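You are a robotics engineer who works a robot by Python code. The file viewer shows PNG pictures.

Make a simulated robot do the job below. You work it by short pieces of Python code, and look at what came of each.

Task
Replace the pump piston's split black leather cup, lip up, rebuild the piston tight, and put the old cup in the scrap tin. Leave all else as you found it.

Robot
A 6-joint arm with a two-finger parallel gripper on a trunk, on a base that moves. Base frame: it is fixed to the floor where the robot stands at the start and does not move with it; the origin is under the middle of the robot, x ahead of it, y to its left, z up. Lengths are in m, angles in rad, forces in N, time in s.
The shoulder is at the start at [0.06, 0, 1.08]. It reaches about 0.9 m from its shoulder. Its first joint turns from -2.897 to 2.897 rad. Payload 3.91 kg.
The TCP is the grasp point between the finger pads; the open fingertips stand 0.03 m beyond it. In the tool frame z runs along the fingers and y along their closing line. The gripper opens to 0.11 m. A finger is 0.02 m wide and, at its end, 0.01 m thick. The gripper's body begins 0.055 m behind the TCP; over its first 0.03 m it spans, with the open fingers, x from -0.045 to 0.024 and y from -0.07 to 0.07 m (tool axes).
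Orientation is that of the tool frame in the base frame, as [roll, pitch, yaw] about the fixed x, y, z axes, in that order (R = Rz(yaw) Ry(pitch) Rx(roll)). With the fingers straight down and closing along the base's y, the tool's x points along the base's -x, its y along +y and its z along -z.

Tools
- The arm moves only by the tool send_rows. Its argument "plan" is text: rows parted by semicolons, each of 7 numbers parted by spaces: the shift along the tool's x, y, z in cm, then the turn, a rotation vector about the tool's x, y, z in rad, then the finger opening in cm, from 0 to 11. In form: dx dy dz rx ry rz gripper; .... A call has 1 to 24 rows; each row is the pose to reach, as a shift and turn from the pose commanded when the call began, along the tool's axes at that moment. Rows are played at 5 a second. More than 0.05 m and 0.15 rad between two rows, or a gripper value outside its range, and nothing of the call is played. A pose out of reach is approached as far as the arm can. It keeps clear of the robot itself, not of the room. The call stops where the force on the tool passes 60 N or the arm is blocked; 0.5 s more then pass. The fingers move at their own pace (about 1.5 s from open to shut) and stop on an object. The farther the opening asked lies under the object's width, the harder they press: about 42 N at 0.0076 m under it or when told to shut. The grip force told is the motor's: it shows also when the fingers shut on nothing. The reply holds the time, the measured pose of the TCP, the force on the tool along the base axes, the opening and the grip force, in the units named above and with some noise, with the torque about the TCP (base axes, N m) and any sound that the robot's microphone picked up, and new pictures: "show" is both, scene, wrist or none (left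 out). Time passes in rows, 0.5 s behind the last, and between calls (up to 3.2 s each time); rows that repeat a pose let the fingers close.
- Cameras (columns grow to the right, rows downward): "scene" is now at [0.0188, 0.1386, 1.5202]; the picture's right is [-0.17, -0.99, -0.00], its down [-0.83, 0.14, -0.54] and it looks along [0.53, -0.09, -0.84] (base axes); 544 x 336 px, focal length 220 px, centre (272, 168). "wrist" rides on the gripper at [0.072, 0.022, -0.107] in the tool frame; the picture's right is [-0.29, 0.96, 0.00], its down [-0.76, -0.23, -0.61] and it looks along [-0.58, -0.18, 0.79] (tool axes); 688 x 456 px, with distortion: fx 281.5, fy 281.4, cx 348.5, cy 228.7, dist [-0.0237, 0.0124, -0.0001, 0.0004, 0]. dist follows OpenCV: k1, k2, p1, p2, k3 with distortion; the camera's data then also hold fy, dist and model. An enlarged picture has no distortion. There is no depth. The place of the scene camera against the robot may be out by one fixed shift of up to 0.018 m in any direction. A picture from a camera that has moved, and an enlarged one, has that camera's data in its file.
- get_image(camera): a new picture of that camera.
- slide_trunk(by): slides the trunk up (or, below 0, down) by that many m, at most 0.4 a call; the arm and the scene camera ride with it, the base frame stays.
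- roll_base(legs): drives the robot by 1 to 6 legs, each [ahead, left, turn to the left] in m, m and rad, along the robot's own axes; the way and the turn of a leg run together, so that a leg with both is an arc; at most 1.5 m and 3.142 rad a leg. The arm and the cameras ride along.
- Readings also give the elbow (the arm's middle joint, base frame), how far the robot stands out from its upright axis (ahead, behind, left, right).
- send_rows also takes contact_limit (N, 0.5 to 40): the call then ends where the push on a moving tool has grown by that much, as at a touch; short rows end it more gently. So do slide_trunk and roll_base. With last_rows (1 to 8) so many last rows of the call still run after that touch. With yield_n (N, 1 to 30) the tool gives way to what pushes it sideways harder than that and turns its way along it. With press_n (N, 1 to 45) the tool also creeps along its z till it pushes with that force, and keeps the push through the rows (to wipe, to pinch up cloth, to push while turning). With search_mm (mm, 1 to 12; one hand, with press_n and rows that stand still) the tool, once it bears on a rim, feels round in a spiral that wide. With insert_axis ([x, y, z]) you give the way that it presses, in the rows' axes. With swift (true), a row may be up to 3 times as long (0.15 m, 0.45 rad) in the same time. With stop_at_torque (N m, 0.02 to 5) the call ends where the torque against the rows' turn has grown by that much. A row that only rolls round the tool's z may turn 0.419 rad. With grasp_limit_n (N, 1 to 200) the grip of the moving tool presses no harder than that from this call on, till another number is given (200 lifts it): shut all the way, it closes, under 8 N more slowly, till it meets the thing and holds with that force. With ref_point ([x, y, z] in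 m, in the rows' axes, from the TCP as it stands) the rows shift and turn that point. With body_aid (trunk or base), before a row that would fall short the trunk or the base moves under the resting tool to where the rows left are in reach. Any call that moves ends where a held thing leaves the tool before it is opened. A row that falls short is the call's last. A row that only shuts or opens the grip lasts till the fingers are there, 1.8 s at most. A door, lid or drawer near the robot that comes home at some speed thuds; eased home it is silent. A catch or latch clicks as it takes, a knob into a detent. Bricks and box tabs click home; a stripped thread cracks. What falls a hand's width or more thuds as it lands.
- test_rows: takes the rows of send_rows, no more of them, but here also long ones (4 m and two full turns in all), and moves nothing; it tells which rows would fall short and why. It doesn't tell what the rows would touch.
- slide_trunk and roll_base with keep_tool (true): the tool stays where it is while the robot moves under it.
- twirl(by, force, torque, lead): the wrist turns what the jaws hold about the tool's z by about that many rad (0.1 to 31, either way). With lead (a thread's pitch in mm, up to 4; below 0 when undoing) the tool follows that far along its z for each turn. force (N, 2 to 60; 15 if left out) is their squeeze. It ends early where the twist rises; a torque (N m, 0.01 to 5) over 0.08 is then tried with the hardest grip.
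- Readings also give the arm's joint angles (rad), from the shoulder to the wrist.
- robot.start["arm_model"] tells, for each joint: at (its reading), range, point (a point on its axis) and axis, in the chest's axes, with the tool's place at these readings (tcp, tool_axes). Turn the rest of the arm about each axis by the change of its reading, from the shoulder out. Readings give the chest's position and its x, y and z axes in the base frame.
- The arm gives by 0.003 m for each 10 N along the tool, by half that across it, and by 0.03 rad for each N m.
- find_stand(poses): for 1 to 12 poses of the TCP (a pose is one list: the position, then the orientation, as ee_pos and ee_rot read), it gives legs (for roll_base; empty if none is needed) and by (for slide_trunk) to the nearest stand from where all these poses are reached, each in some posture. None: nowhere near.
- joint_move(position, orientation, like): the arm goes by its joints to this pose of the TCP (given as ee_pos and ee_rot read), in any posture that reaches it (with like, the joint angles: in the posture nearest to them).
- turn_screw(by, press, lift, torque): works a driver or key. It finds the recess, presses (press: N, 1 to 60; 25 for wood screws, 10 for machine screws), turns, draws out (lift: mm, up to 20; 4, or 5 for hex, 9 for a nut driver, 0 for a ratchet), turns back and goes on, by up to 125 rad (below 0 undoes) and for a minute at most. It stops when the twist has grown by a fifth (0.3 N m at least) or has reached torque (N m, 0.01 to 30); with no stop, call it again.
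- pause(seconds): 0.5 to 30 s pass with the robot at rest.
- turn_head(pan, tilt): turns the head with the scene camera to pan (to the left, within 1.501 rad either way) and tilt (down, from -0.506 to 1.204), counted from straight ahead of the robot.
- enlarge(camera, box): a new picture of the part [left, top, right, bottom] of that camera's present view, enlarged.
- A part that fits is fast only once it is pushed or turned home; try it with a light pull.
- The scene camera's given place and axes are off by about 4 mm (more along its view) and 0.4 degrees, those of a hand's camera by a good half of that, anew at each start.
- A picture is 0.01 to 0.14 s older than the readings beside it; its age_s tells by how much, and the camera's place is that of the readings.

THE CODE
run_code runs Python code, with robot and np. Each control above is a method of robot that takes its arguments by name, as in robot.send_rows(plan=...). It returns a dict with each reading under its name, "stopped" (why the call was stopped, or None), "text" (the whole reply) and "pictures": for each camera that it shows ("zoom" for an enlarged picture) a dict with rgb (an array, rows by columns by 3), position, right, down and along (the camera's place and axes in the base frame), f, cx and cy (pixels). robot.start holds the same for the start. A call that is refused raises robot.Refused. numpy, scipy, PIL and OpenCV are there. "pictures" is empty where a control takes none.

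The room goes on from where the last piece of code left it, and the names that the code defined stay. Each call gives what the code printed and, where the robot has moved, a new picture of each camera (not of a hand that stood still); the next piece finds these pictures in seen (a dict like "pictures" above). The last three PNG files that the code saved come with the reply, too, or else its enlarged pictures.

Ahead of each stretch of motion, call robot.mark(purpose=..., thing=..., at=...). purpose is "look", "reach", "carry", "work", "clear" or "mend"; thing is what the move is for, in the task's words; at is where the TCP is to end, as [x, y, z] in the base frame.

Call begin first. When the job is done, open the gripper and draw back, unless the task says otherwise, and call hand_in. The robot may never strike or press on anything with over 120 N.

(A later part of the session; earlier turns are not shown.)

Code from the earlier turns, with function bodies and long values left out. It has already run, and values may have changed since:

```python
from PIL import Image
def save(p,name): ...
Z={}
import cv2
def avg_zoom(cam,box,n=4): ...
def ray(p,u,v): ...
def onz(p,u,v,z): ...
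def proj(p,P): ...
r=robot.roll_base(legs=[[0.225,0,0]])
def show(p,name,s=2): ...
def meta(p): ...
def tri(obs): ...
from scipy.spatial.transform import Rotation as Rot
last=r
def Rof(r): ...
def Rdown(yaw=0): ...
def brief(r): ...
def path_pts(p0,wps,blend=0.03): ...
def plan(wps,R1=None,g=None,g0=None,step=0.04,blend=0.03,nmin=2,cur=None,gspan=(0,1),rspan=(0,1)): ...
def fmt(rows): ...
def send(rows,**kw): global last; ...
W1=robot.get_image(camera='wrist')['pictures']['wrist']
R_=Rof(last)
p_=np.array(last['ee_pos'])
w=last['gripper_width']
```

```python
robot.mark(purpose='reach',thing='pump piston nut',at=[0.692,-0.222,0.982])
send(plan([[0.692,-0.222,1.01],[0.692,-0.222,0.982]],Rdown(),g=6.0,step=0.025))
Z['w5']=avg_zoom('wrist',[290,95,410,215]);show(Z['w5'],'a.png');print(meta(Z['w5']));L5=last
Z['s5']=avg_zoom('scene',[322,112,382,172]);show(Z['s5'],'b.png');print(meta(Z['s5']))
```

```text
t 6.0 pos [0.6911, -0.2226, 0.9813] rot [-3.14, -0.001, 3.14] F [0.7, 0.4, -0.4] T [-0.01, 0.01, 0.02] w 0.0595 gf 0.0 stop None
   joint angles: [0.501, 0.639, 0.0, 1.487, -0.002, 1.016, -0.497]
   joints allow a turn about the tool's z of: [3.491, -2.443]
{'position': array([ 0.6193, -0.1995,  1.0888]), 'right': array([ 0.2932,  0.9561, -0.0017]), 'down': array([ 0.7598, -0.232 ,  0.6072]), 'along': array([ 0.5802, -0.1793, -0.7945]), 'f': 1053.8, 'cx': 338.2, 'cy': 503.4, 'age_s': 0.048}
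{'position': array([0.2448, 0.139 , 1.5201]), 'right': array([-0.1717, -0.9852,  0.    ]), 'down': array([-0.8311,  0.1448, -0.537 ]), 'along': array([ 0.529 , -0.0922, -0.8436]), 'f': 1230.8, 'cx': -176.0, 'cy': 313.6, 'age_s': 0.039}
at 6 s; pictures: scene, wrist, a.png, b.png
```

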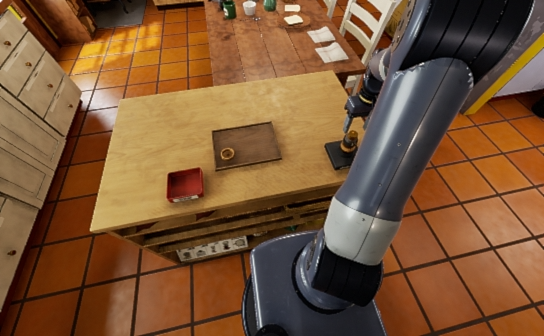

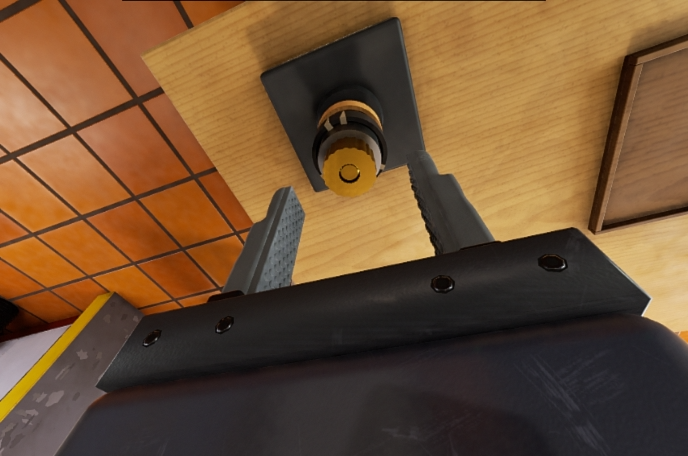

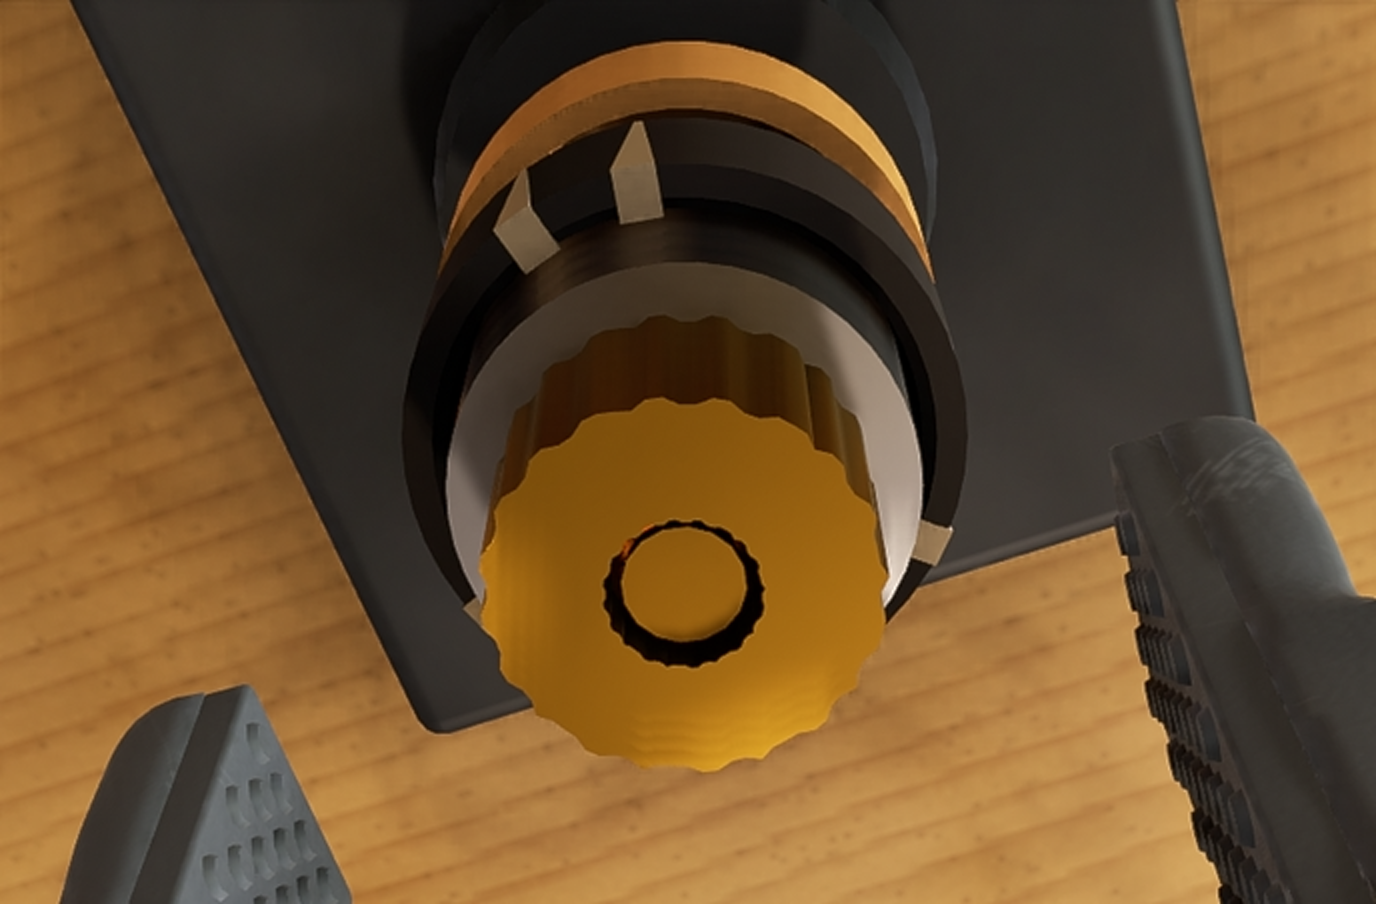

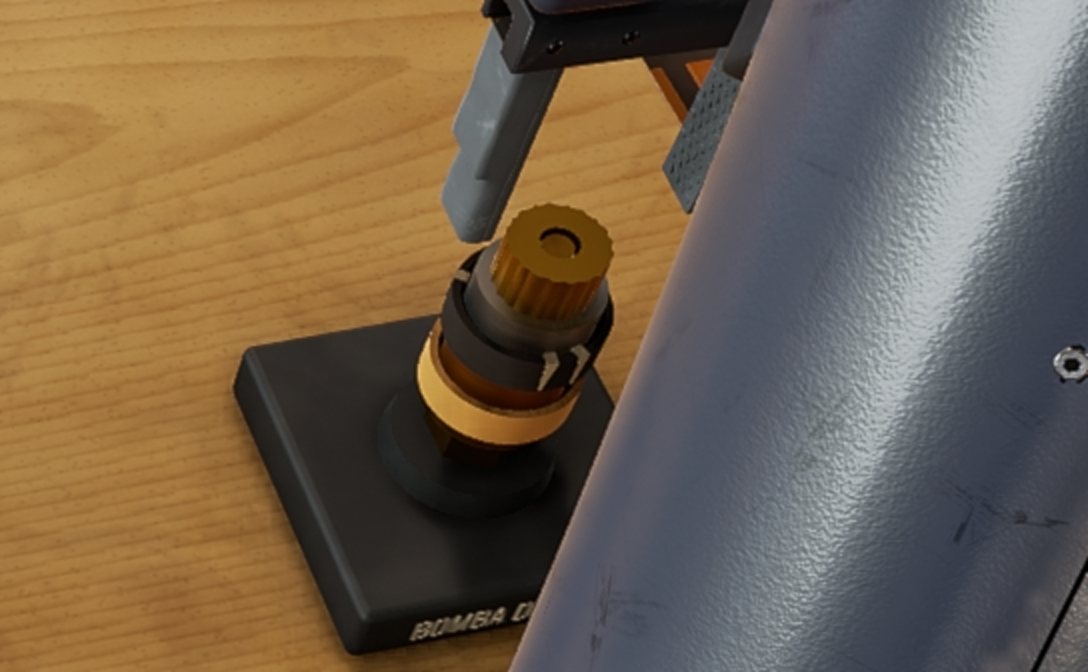

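```python
from scipy.optimize import least_squares
for a,b in [((692,236),(640,122)),((579,277),(525,170)),((765,682),(684,593)),((731,331),(664,215)),((599,381),(526,273))]:
    print(tri([(Z['w4'],a[0]/2,a[1]/2),(Z['w5'],b[0]/2,b[1]/2)]))
def circ(p,pts,z,s=2):
    Q=np.array([onz(p,u/s,v/s,z)[:2] for u,v in pts])
    f=least_squares(lambda x:np.linalg.norm(Q-x[:2],axis=1)-x[2],[*Q.mean(0),0.02])
    return f.x,np.abs(f.fun).max()
nut_top=[(660,398),(718,398),(770,416),(815,448),(853,490),(878,537),(889,588),(884,628),(860,683),(829,724),(769,760),(707,771),(645,768),(586,751),(535,713),(500,668),(481,612),(481,556),(497,500),(530,451),(584,417)]
for z in[0.93,0.935,0.94]: print(z,circ(Z['w5'],nut_top,z))
R_=Rof(last);p_=np.array(last['ee_pos']);w=last['gripper_width']
for sx in(1,-1):
  for sy in(1,-1): print(sx,sy,proj(Z['w5'],p_+R_.apply([0.01*sx,sy*w/2,0.03]))*2,proj(Z['s5'],p_+R_.apply([0.01*sx,sy*w/2,0.03]))*2)
print(R_.inv().apply(Z['w5']['position']-p_))
ps=[robot.get_image(camera='wrist') for i in range(3)]
print([q['pictures']['wrist']['position'] for q in ps],ps[0].keys())
Z['w5f']=avg_zoom('wrist',[205,135,505,305]);show(Z['w5f'],'a.png');print(meta(Z['w5f']))
```

```text
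(array([ 0.6672, -0.2178,  0.8921]), [0.15, 0.15])
(array([ 0.6682, -0.2291,  0.8915]), [0.16, 0.16])
(array([ 0.6935, -0.2219,  0.932 ]), [0.05, 0.05])
(array([ 0.6717, -0.217 ,  0.9056]), [0.07, 0.07])
(array([ 0.6728, -0.2298,  0.906 ]), [0.09, 0.09])
0.93 (array([ 0.6947, -0.2224,  0.0169]), np.float64(0.0004780611063575184))
0.935 (array([ 0.6923, -0.2216,  0.0164]), np.float64(0.00046300880657311125))
0.94 (array([ 0.6899, -0.2209,  0.0159]), np.float64(0.00044795650680373375))
1 1 [[1037.8279  449.2857]] [[485.0048 277.8121]]
1 -1 [[236.7189 675.4348]] [[672.3167 252.0052]]
-1 1 [[1089.8467  696.7388]] [[462.0651 228.3388]]
-1 -1 [[341.5028 891.3631]] [[646.9173 203.2431]]
[ 0.0719  0.0228 -0.1075]
[array([ 0.6193, -0.1995,  1.0888]), array([ 0.6193, -0.1995,  1.0888]), array([ 0.6193, -0.1995,  1.0888])] dict_keys(['stopped', 'text', 'taken', 'pictures'])
{'position': array([ 0.6193, -0.1995,  1.0888]), 'right': array([ 0.2932,  0.9561, -0.0017]), 'down': array([ 0.7598, -0.232 ,  0.6072]), 'along': array([ 0.5802, -0.1793, -0.7945]), 'f': 640.8, 'cx': 329.2, 'cy': 246.0, 'age_s': 0.048}
at 6 s; pictures: a.png
```

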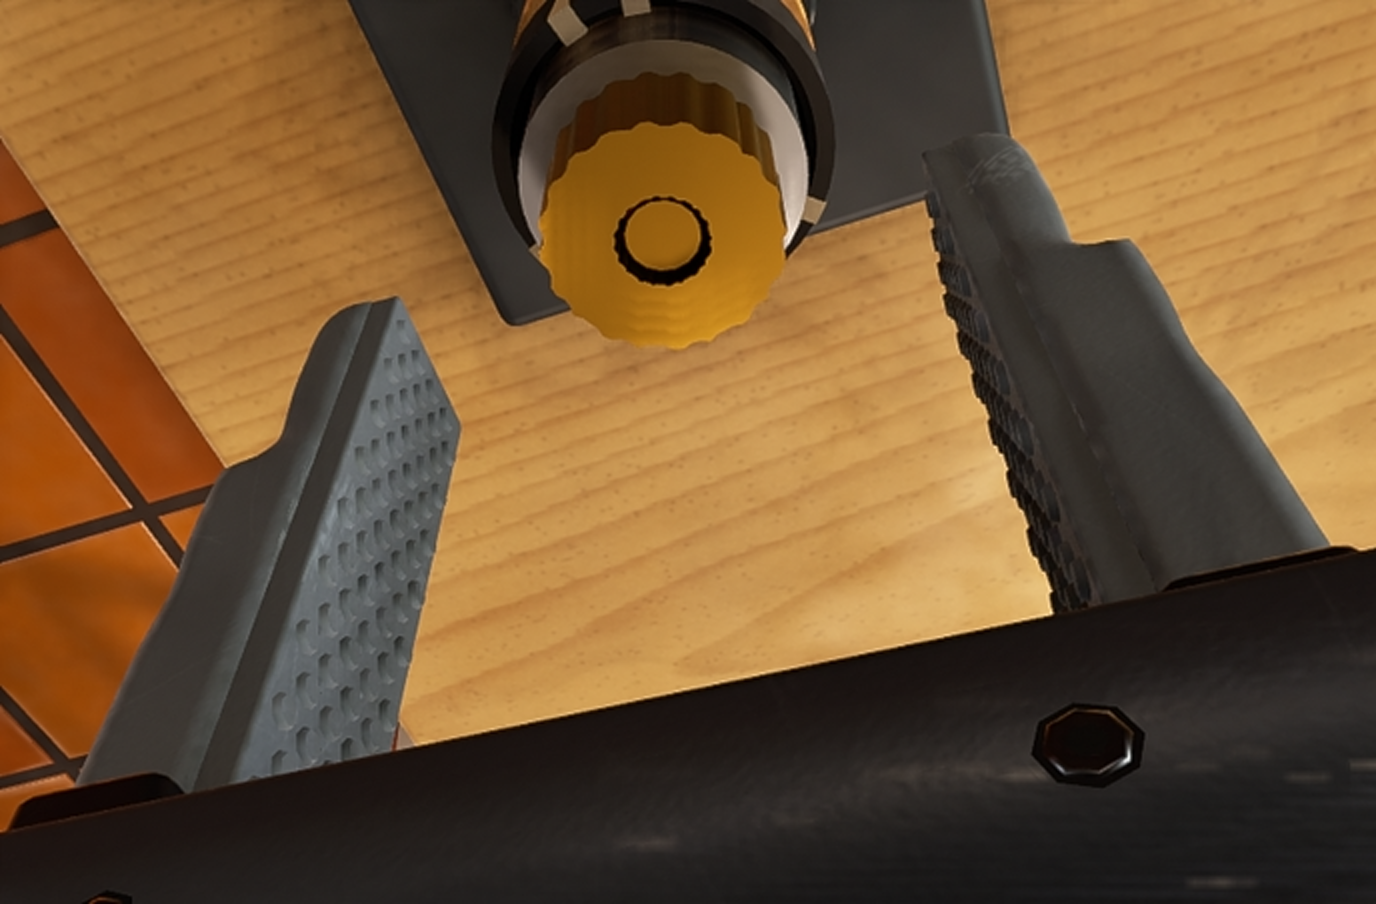

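```python
def to_tool(p,r):
    R=Rof(r).inv();q=dict(p)
    q['position']=np.array([0.072,0.022,-0.107])
    for k in('right','down','along'):q[k]=R.apply(p[k])
    return q
q=to_tool(Z['w5f'],L5);print(meta(q))
for n,(u,v) in dict(Lnear=(398,296),Lfar=(461,428),Rnear=(922,153)).items(): print(n,onz(q,u/2,v/2,0.03))
q0=to_tool(robot.start['pictures']['wrist'],robot.start);print(meta(q0))
im0=robot.start['pictures']['wrist']['rgb'];im1=seen['wrist']['rgb']
def crop(im,x,y,w,h,s):return cv2.resize(im[y:y+h,x:x+w],None,fx=s,fy=s,interpolation=cv2.INTER_CUBIC)
Image.fromarray(np.hstack([crop(im0,220,185,60,60,10),crop(im0,445,125,60,60,10)])).save('a.png')
```

```text
{'position': array([ 0.072,  0.022, -0.107]), 'right': array([-0.2917,  0.9566, -0.0001]), 'down': array([-0.7596, -0.2318, -0.6076]), 'along': array([-0.5813, -0.1771,  0.7942]), 'f': 640.8, 'cx': 329.2, 'cy': 246.0, 'age_s': 0.048}
Lnear [ 0.0093 -0.0299  0.03  ]
Lfar [-0.0108 -0.03    0.03  ]
Rnear [0.0088 0.0336 0.03  ]
{'position': array([ 0.072,  0.022, -0.107]), 'right': array([-0.291 ,  0.9567,  0.0014]), 'down': array([-0.7604, -0.2303, -0.6072]), 'along': array([-0.5806, -0.1777,  0.7946]), 'f': 281.5, 'cx': 348.5, 'cy': 228.7, 'fy': 281.4, 'dist': array([-0.0237,  0.0124, -0.0001,  0.0004,  0.    ]), 'model': 'radial', 'age_s': 0.039}
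at 6 s; pictures: a.png
```

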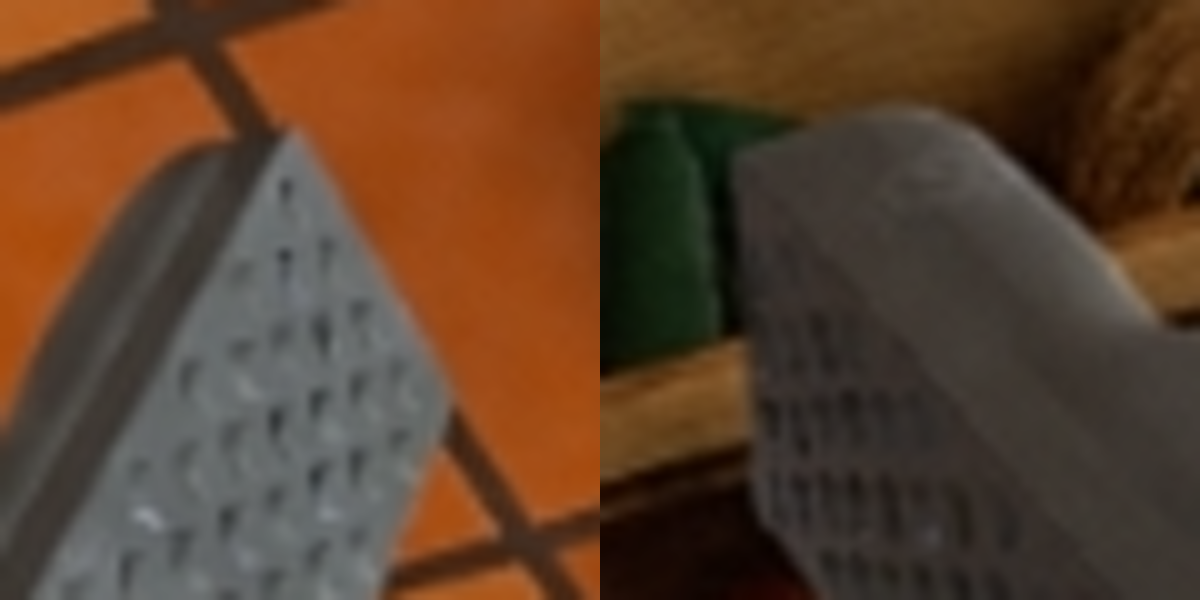

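```python
c0=dict(Lnear=(220+29.4-.5,185+12.6-.5),Lfar=(220+45.4-.5,185+40.2-.5),Rnear=(445+13.2-.5,125+15.5-.5),Rfar=(445+15.8-.5,125+51.8-.5))
for n,(u,v) in c0.items(): print(n,onz(q0,u,v,0.03))
# stack radii with the axis fixed
ax=np.array([0.6935,-0.2220])
def ring(p,pts,ax,s=2,z0=0.9):
    f=least_squares(lambda x:[np.linalg.norm(onz(p,u/s,v/s,x[0])[:2]-ax)-x[1] for u,v in pts],[z0,0.02])
    return f.x,np.abs(f.fun).max()
w5=Z['w5']
print('nut top',ring(w5,nut_top,ax))
print('follower top',ring(w5,[(447,480),(460,400),(520,318),(600,273),(685,261),(780,281),(860,337),(908,415),(921,490)],ax))
print('cup lip outer',ring(w5,[(402,440),(420,335),(495,230),(611,171),(655,164),(850,215),(945,330),(968,430),(952,530)],ax))
print('cup bottom',ring(w5,[(470,225),(525,165),(640,120),(700,117),(800,140),(890,210)],ax))
print('tan lip outer',ring(w5,[(480,175),(560,108),(680,78),(800,103),(890,180)],ax))
print('stud',ring(w5,[(622,585),(684,526),(746,585),(684,641)],ax))
print('hole',ring(w5,[(604,593),(684,520),(764,593),(684,666)],ax))
```

```text
Lnear [ 0.0098 -0.0561  0.03  ]
Lfar [-0.0105 -0.0564  0.03  ]
Rnear [0.0091 0.0592 0.03  ]
Rfar [-0.0116  0.0592  0.03  ]
nut top (array([0.9325, 0.0167]), np.float64(0.0004748072956547028))
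follower top (array([0.9135, 0.021 ]), np.float64(0.00018159905317889635))
cup lip outer (array([0.9042, 0.0261]), np.float64(0.00037457885984177805))
cup bottom (array([0.8882, 0.0258]), np.float64(0.00026951499712557156))
tan lip outer (array([0.8768, 0.0263]), np.float64(0.00015932124522140267))
stud (array([0.9303, 0.0051]), np.float64(0.00015035120515571702))
hole (array([0.9321, 0.0065]), np.float64(0.00012061493671335771))
at 6 s; pictures: none, as the robot has not moved
```

```python
AX=np.array([0.6937,-0.2238])
robot.mark(purpose='reach',thing='pump piston nut',at=[*AX,0.946])
rows=plan([[*AX,0.946]],Rdown(),g=4.6,g0=6.0,step=0.012)
rows.append(rows[-1][:6]+[0.0]);rows.append(rows[-1]);rows.append(rows[-1])
send(rows,grasp_limit_n=20)
Z['w6']=avg_zoom('wrist',[280,110,420,250]);show(Z['w6'],'a.png');print(meta(Z['w6']));L6=last
Z['s6']=avg_zoom('scene',[322,112,382,172]);show(Z['s6'],'b.png')
```

```text
t 9.0 pos [0.6952, -0.2249, 0.9458] rot [3.139, -0.006, 3.14] F [0.3, -2.5, -0.1] T [-0.02, 0.04, 0.01] w 0.0314 gf 20.3 stop None
   mean force: [0.3, -3.13, 0.07]
   joint angles: [0.501, 0.71, 0.0, 1.494, 0.0, 0.942, -0.501]
   joints allow a turn about the tool's z of: [3.491, -2.443]
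{'position': array([ 0.6229, -0.2028,  1.0546]), 'right': array([0.2903, 0.9569, 0.0017]), 'down': array([ 0.763 , -0.2324,  0.6031]), 'along': array([ 0.5775, -0.1738, -0.7977]), 'f': 905.1, 'cx': 339.2, 'cy': 383.6, 'age_s': 0.048}
at 9 s; pictures: scene, wrist, a.png, b.png
```

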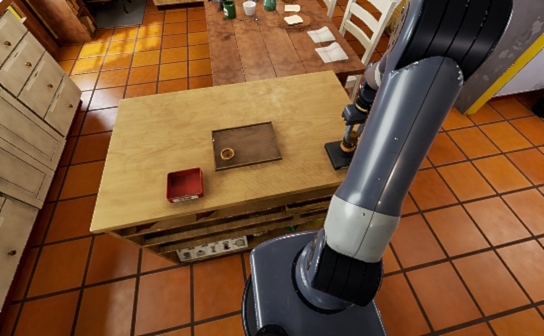

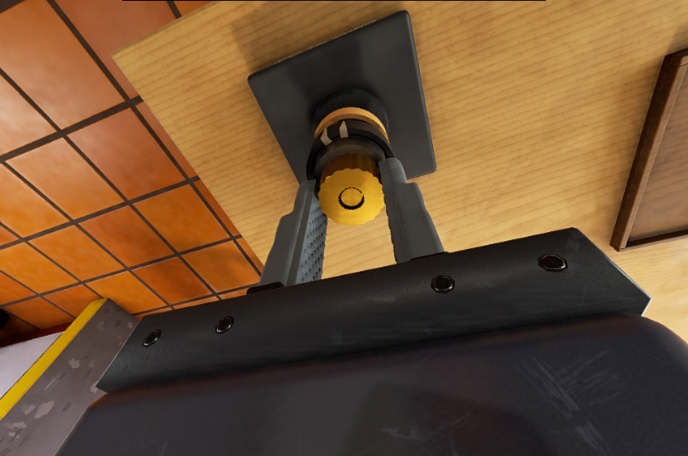

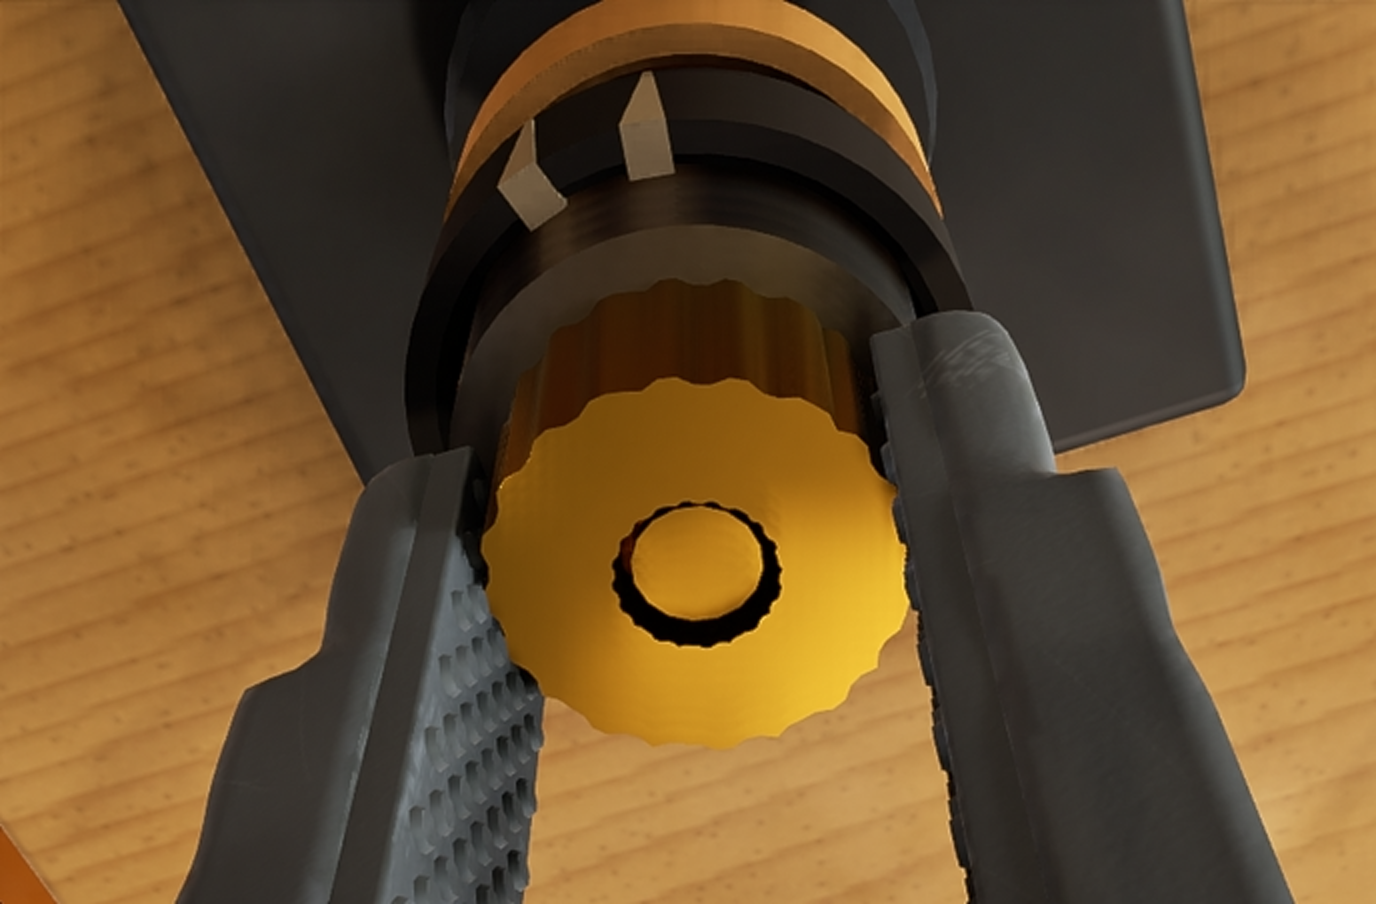

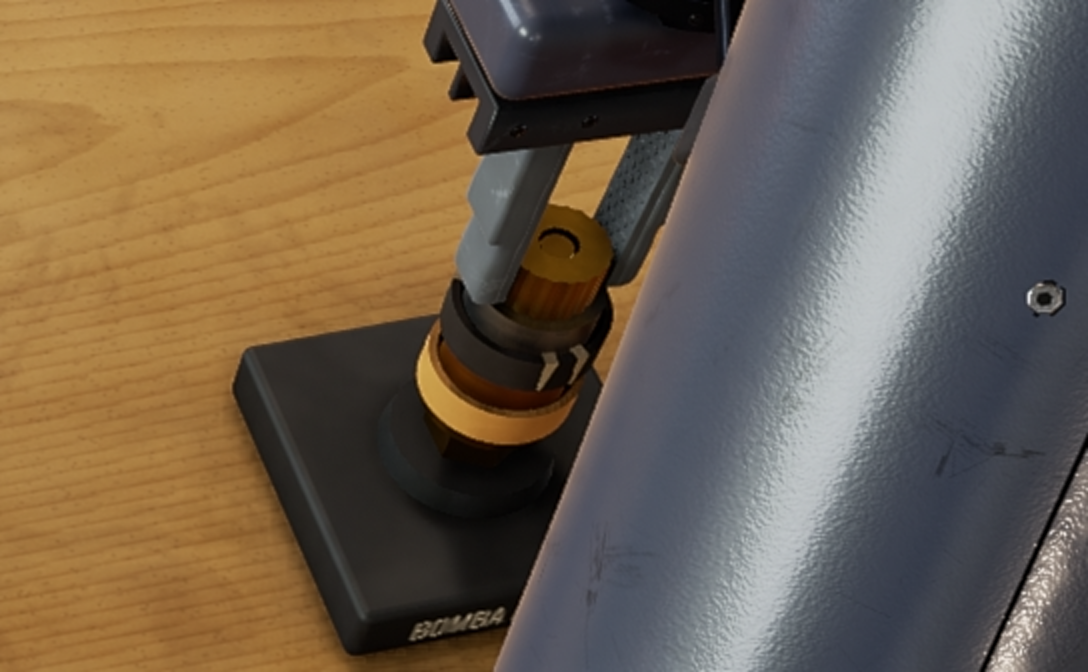

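```python
DC=np.array([-0.0013,-0.0023,0.0042])
CAMR=np.array([q['right'],q['down'],q['along']]).T*0.5+np.array([q0['right'],q0['down'],q0['along']]).T*0.5
def toolR(p): return Rot.from_matrix(np.array([p['right'],p['down'],p['along']]).T@np.linalg.inv(CAMR))
def cal(p):
    c=dict(p);c['position']=np.array(p['position'])+toolR(p).apply(DC);return c
def tcp_of(p): return np.array(p['position'])-toolR(p).apply([0.072,0.022,-0.107])
def intool(p):
    c=dict(p);c['position']=np.array([0.072,0.022,-0.107])+DC;c['right'],c['down'],c['along']=CAMR.T;return c
print('tcp by cam',tcp_of(Z['w6']),toolR(Z['w6']).as_euler('xyz'))
print('nut in tool',onz(intool(Z['w6']),696.5/2,574/2,0.0185),'world',onz(cal(Z['w6']),696.5/2,574/2,0.9283))
robot.mark(purpose='work',thing='pump piston nut',at=[0.695,-0.2245,0.948])
last=robot.twirl(by=-6.28,force=35,torque=1.5,lead=-2.0)
print(last['text'])
Z['w7']=avg_zoom('wrist',[280,110,420,250]);show(Z['w7'],'a.png');L7=last
Z['s7']=avg_zoom('scene',[322,112,382,172]);show(Z['s7'],'b.png')
```

```text
tcp by cam [ 0.6944 -0.2243  0.9472] [ 3.1378 -0.0046 -3.1405]
nut in tool [-0.0003 -0.0005  0.0185] world [ 0.6948 -0.2248  0.9283]
clock: 25.5
ee_pos: [0.694, -0.2251, 0.9496]
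ee_rot: [3.135, -0.008, 3.14]
force: [-0.6, -0.2, -0.3]
mean force: [0.43, -0.02, -1.31]
torque: [-0.02, -0.01, 0.01]
gripper_width: 0.0484
grip_force: 0.1
joint angles: [0.504, 0.707, 0.0, 1.491, 0.003, 0.955, -0.504]
elbow: [0.4724, -0.1024, 1.3743]
trunk travel left (down, up): [-0.52, 0.07]
robot x, y, heading: [0.2246, 0.004, -0.002]
stands out: [0.528, 0.296, 0.296, 0.296]
chest position: [0.2252, -0.0012, 1.08]
chest axes: [[1.0, 0.0, -0.0007], [0.0, 1.0, 0.0001], [0.0007, -0.0001, 1.0]]
head pan, tilt: [-0.173, 1.004]
fingers rolled: -6.283
strokes: 4
at 26 s; pictures: scene, wrist, a.png, b.png
```

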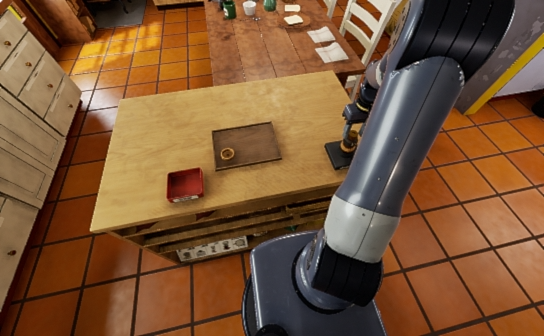

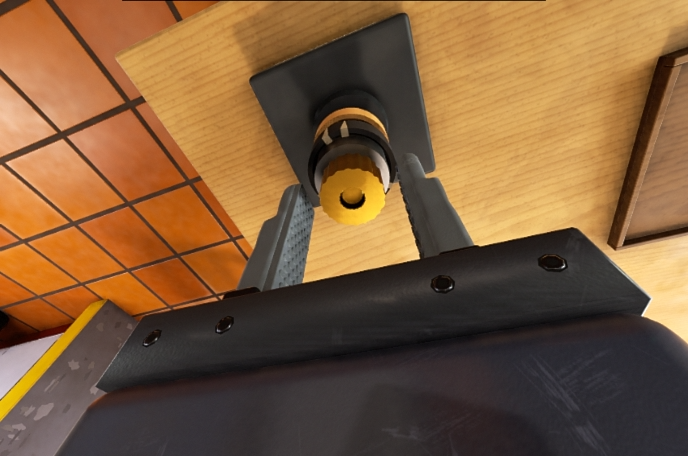

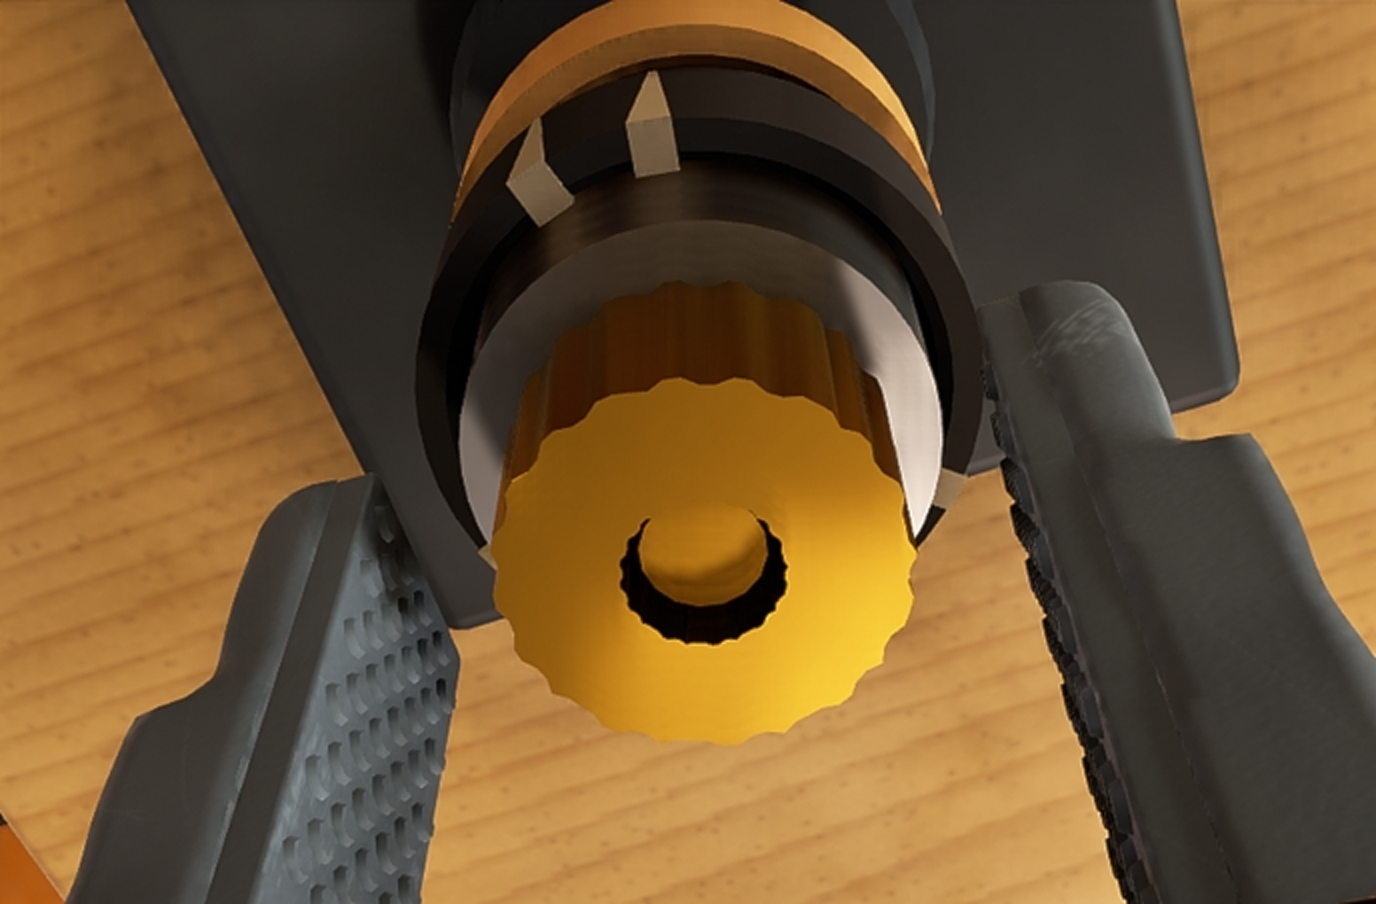

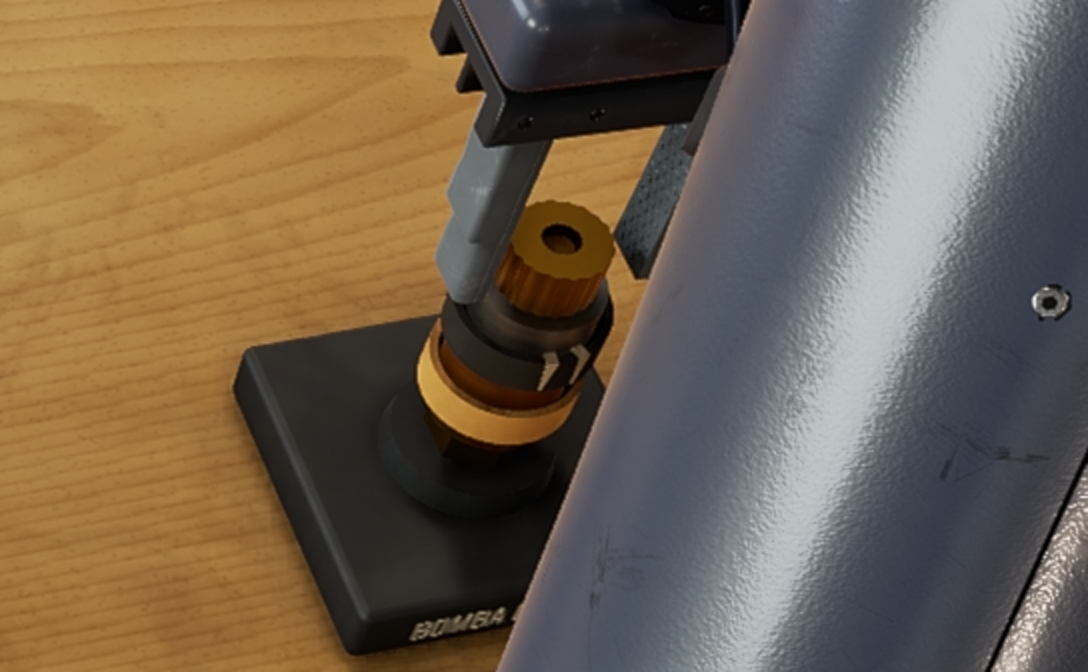

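```python
AX=np.array([0.6948,-0.2246])
def z_on_axis(p,u,v,ax=None,s=2):
    ax=AX if ax is None else ax
    o,d=ray(p,u/s,v/s);t=(ax-o[:2])@d[:2]/(d[:2]@d[:2]);return o+t*d
print(z_on_axis(cal(Z['w6']),696.5,574),z_on_axis(cal(Z['w7']),704,572))
print('stud far edge',z_on_axis(cal(Z['w6']),697,620),z_on_axis(cal(Z['w7']),704,606))
print('hole far edge',z_on_axis(cal(Z['w6']),697,646),z_on_axis(cal(Z['w7']),704,644))
print(z_on_axis(Z['s6'],559,242,np.array([0.698,-0.2267])),z_on_axis(Z['s7'],561.5,239,np.array([0.698,-0.2267])))
```

```text
[ 0.6947 -0.2248  0.9285] [ 0.6947 -0.2249  0.9303]
stud far edge [ 0.6947 -0.2248  0.9352] [ 0.6947 -0.225   0.9353]
hole far edge [ 0.6947 -0.2249  0.9387] [ 0.6947 -0.2251  0.9406]
[ 0.6983 -0.2264  0.9417] [ 0.6983 -0.2264  0.9433]
at 26 s; pictures: none, as the robot has not moved
```

```python
robot.mark(purpose='work',thing='pump piston nut',at=[0.695,-0.2245,0.958])
last=robot.twirl(by=-31,force=15,lead=-1.8)
print(last['text'])
Z['w8']=avg_zoom('wrist',[280,110,420,250]);show(Z['w8'],'a.png');L8=last
Z['s8']=avg_zoom('scene',[322,112,382,172]);show(Z['s8'],'b.png')
```

```text
clock: 74.3
ee_pos: [0.6945, -0.2242, 0.9591]
ee_rot: [3.128, 0.009, -1.038]
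force: [-0.7, -0.6, -0.7]
torque: [0.01, -0.01, 0.02]
gripper_width: 0.0316
grip_force: 12.5
joint angles: [0.501, 0.689, 0.0, 1.482, -0.005, 0.984, -2.601]
elbow: [0.468, -0.1006, 1.3795]
trunk travel left (down, up): [-0.52, 0.07]
robot x, y, heading: [0.2246, 0.004, -0.002]
stands out: [0.531, 0.296, 0.296, 0.322]
chest position: [0.2253, -0.0012, 1.0799]
chest axes: [[1.0, 0.0, -0.0008], [0.0, 1.0, 0.0001], [0.0008, -0.0001, 1.0]]
head pan, tilt: [-0.173, 1.004]
fingers rolled: -20.944
strokes: 8
stopped: it has come off its thread and is still held
at 74 s; pictures: scene, wrist, a.png, b.png
```

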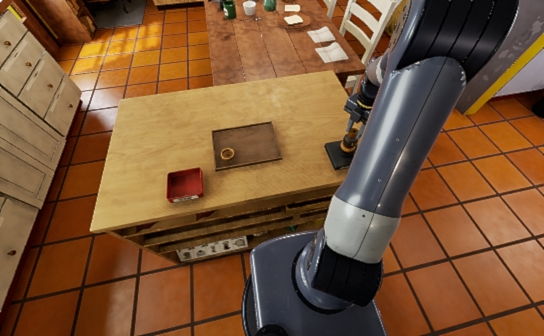

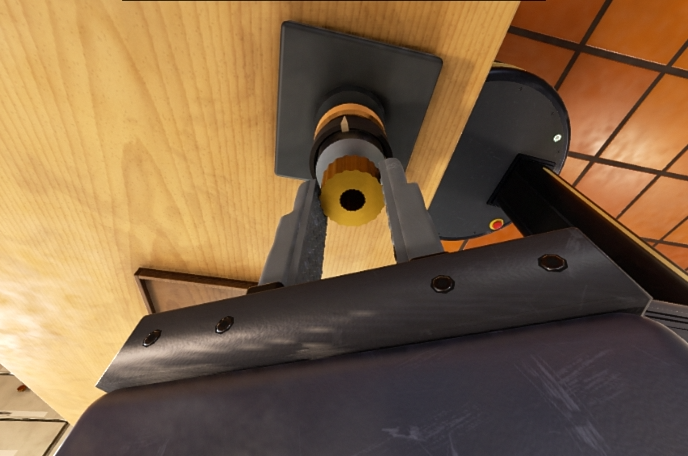

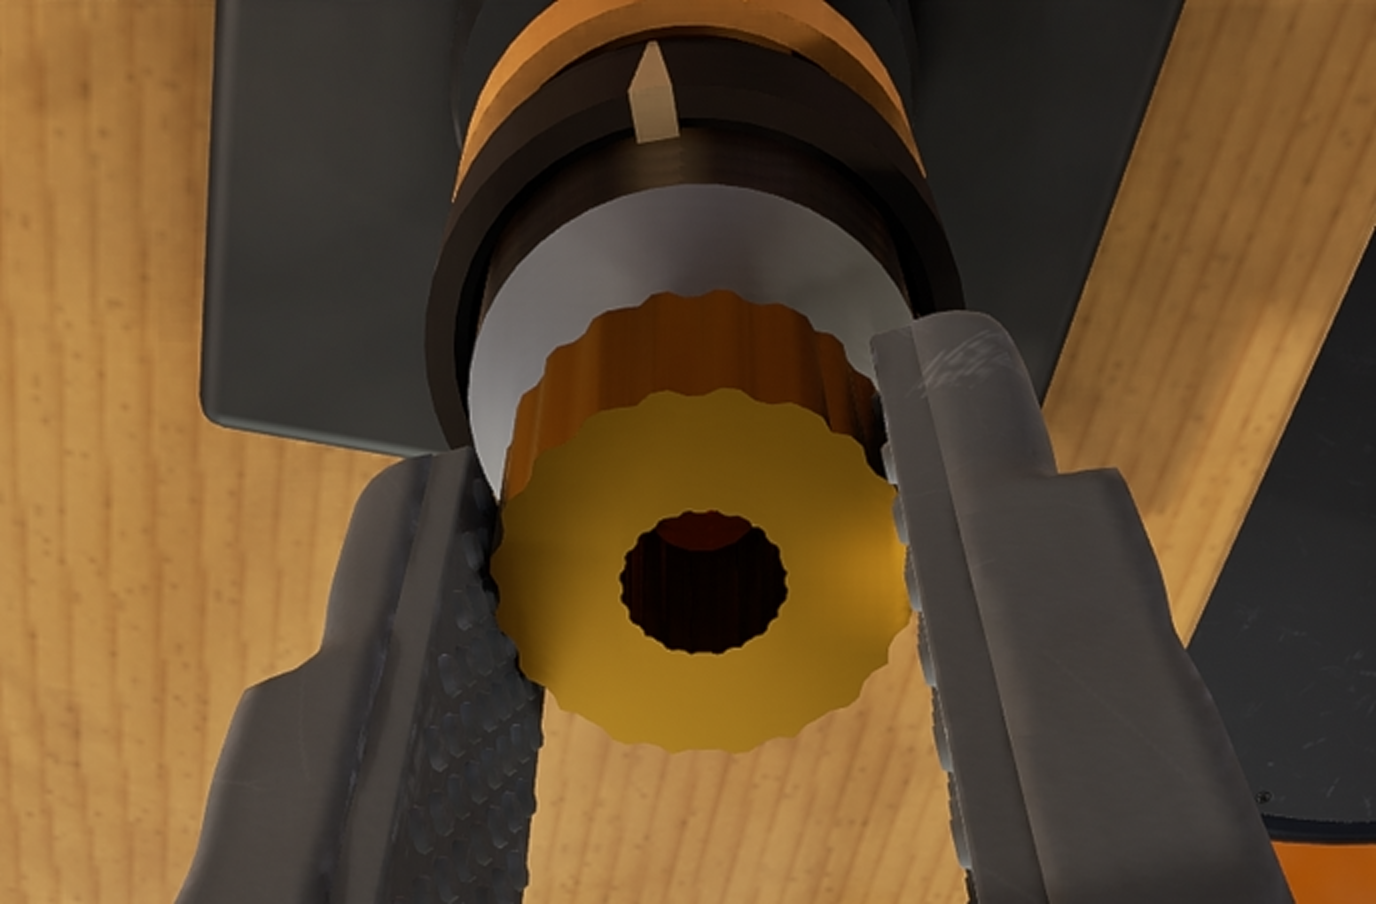

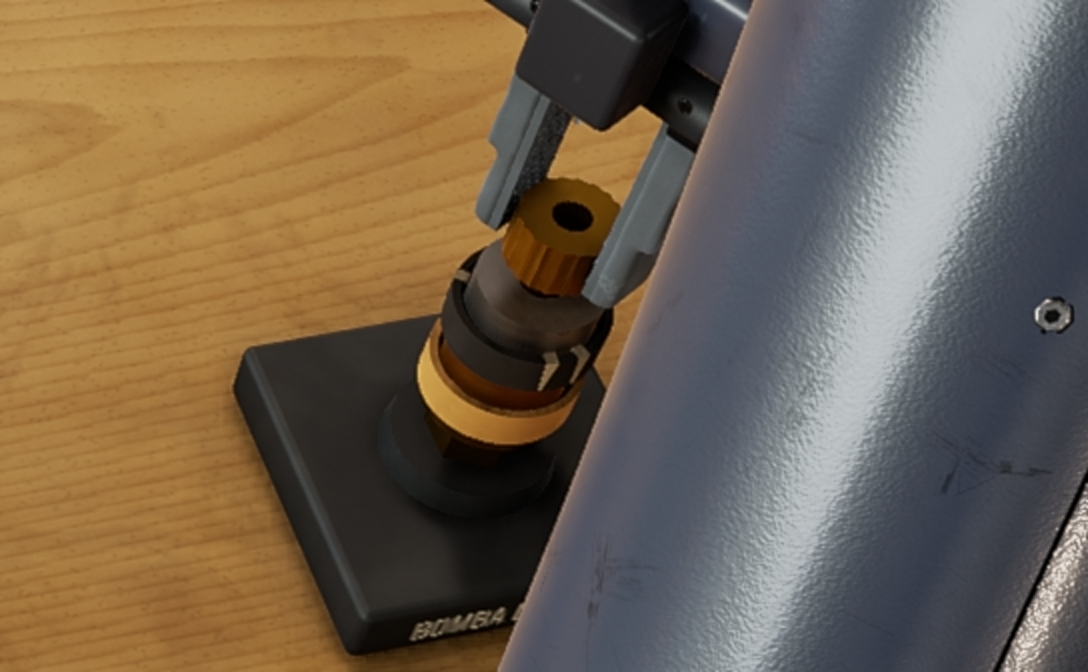

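```python
NUT=np.array([0.825,0.08])
robot.mark(purpose='carry',thing='pump piston nut',at=[*NUT,0.841])
p=np.array(last['ee_pos'])
rows=plan([[p[0],p[1],1.005],[NUT[0],NUT[1],0.95],[NUT[0],NUT[1],0.865]],Rdown(),g=0,step=0.035,blend=[0.025,0.07],rspan=(0.04,0.97))
print(len(rows))
send(rows,grasp_limit_n=20)
Z['w9']=avg_zoom('wrist',[280,110,420,250]);show(Z['w9'],'a.png');L9=last
W9=robot.get_image(camera='wrist')['pictures']['wrist']
```

```text
19
t 78.5 pos [0.8255, 0.0804, 0.8669] rot [-3.14, -0.002, -3.138] F [-0.3, 0.3, 0.0] T [0.0, 0.0, 0.02] w 0.0313 gf 20.4 stop None
   joint angles: [-0.145, 1.012, 0.0, 1.199, 0.0, 0.929, 0.143]
   joints allow a turn about the tool's z of: [2.793, -3.142]
at 78 s; pictures: scene, wrist, a.png
```

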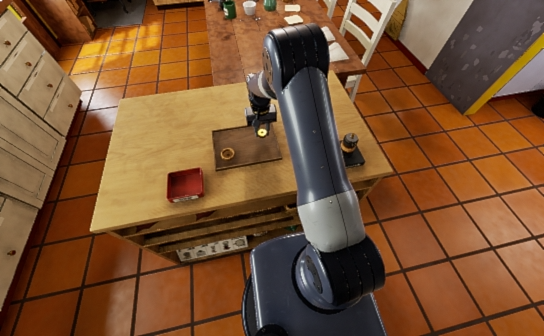

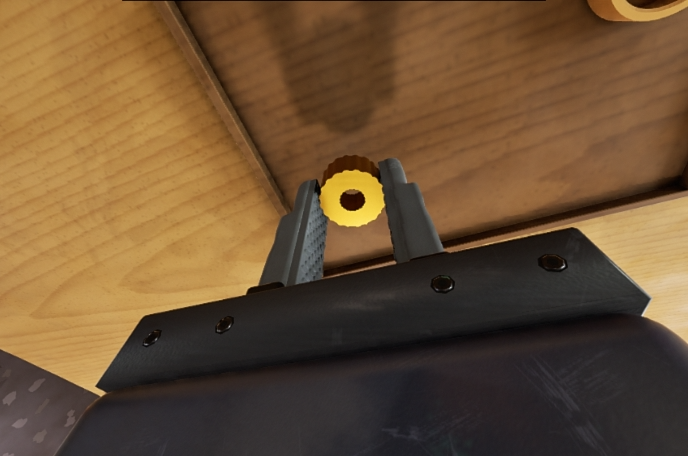

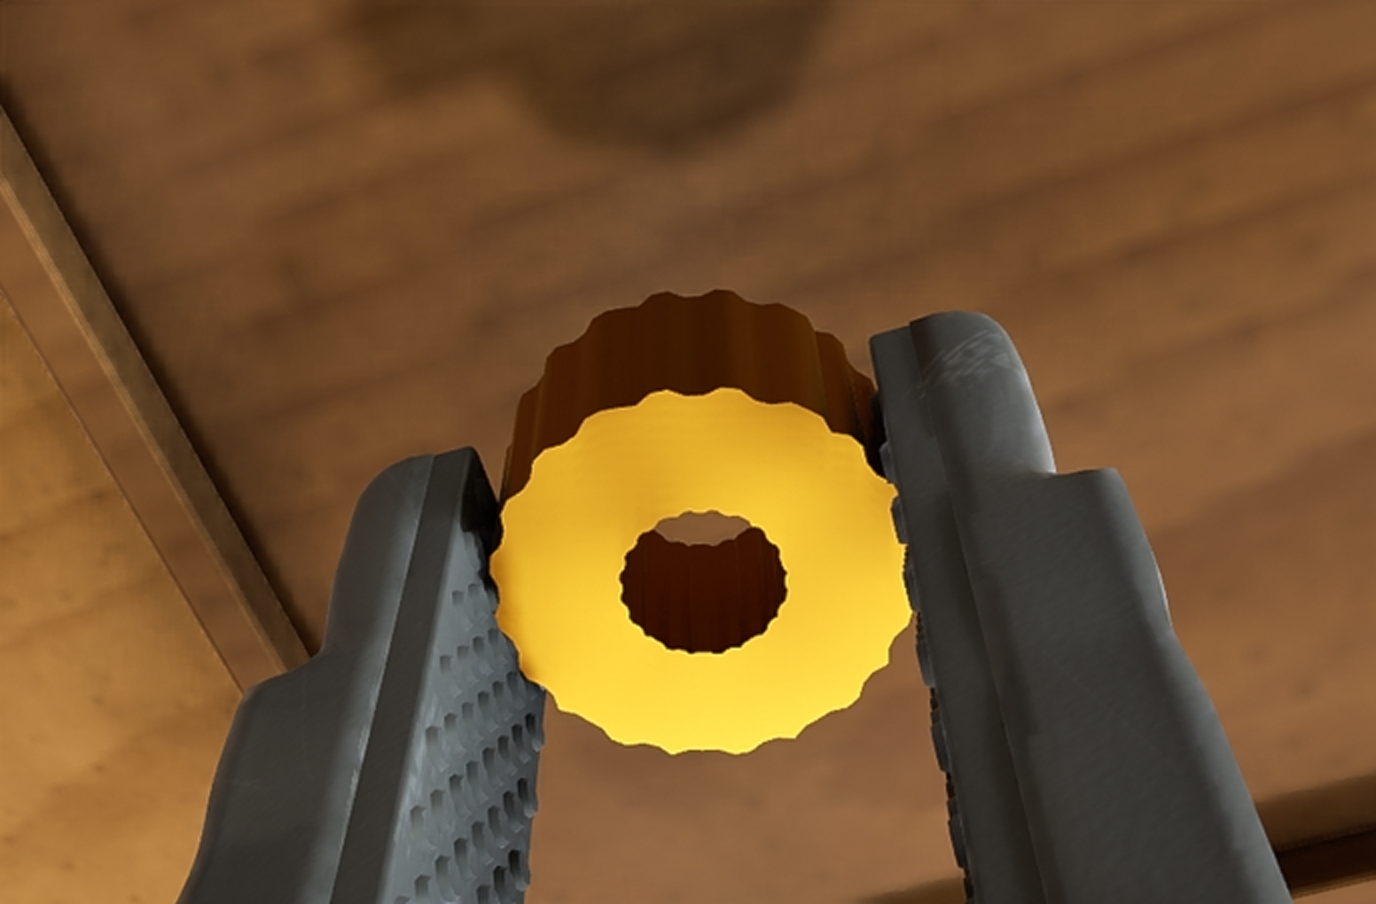

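```python
Z['s9']=avg_zoom('scene',[330,126,370,160]);show(Z['s9'],'b.png')
def down_rows(dists,g,xy=None):
    R0=Rof(last);p0=np.array(last['ee_pos']);rows=[]
    for d in dists:
        v=np.array([0,0,-d]) 
        if xy is not None:v[:2]=xy
        rows.append(list(R0.inv().apply(v)*100)+[0,0,0,g])
    return rows
send(down_rows(list(np.arange(0.005,0.0201,0.005))+list(np.arange(0.022,0.045,0.002)),0),contact_limit=3)
Z['w10']=avg_zoom('wrist',[280,110,420,250]);show(Z['w10'],'a.png');L10=last;print(tcp_of(Z['w10']))
```

```text
t 80.8 pos [0.826, 0.0806, 0.8398] rot [3.141, -0.003, -3.138] F [-1.1, -0.4, -0.4] T [0.04, -0.01, -0.02] w 0.0313 gf 20.6 stop stopped in row 9: the force on the tool changed by as much as was asked; the commanded pose now lies on the row's line, as far along as the tool got
   joint angles: [-0.147, 1.066, 0.0, 1.19, 0.0, 0.885, 0.141]
   joints allow a turn about the tool's z of: [2.793, -3.142]
   stopped in row 9: the force on the tool changed by as much as was asked; the commanded pose now lies on the row's line, as far along as the tool got
[0.8255 0.08   0.8386]
at 81 s; pictures: scene, wrist, b.png, a.png
```

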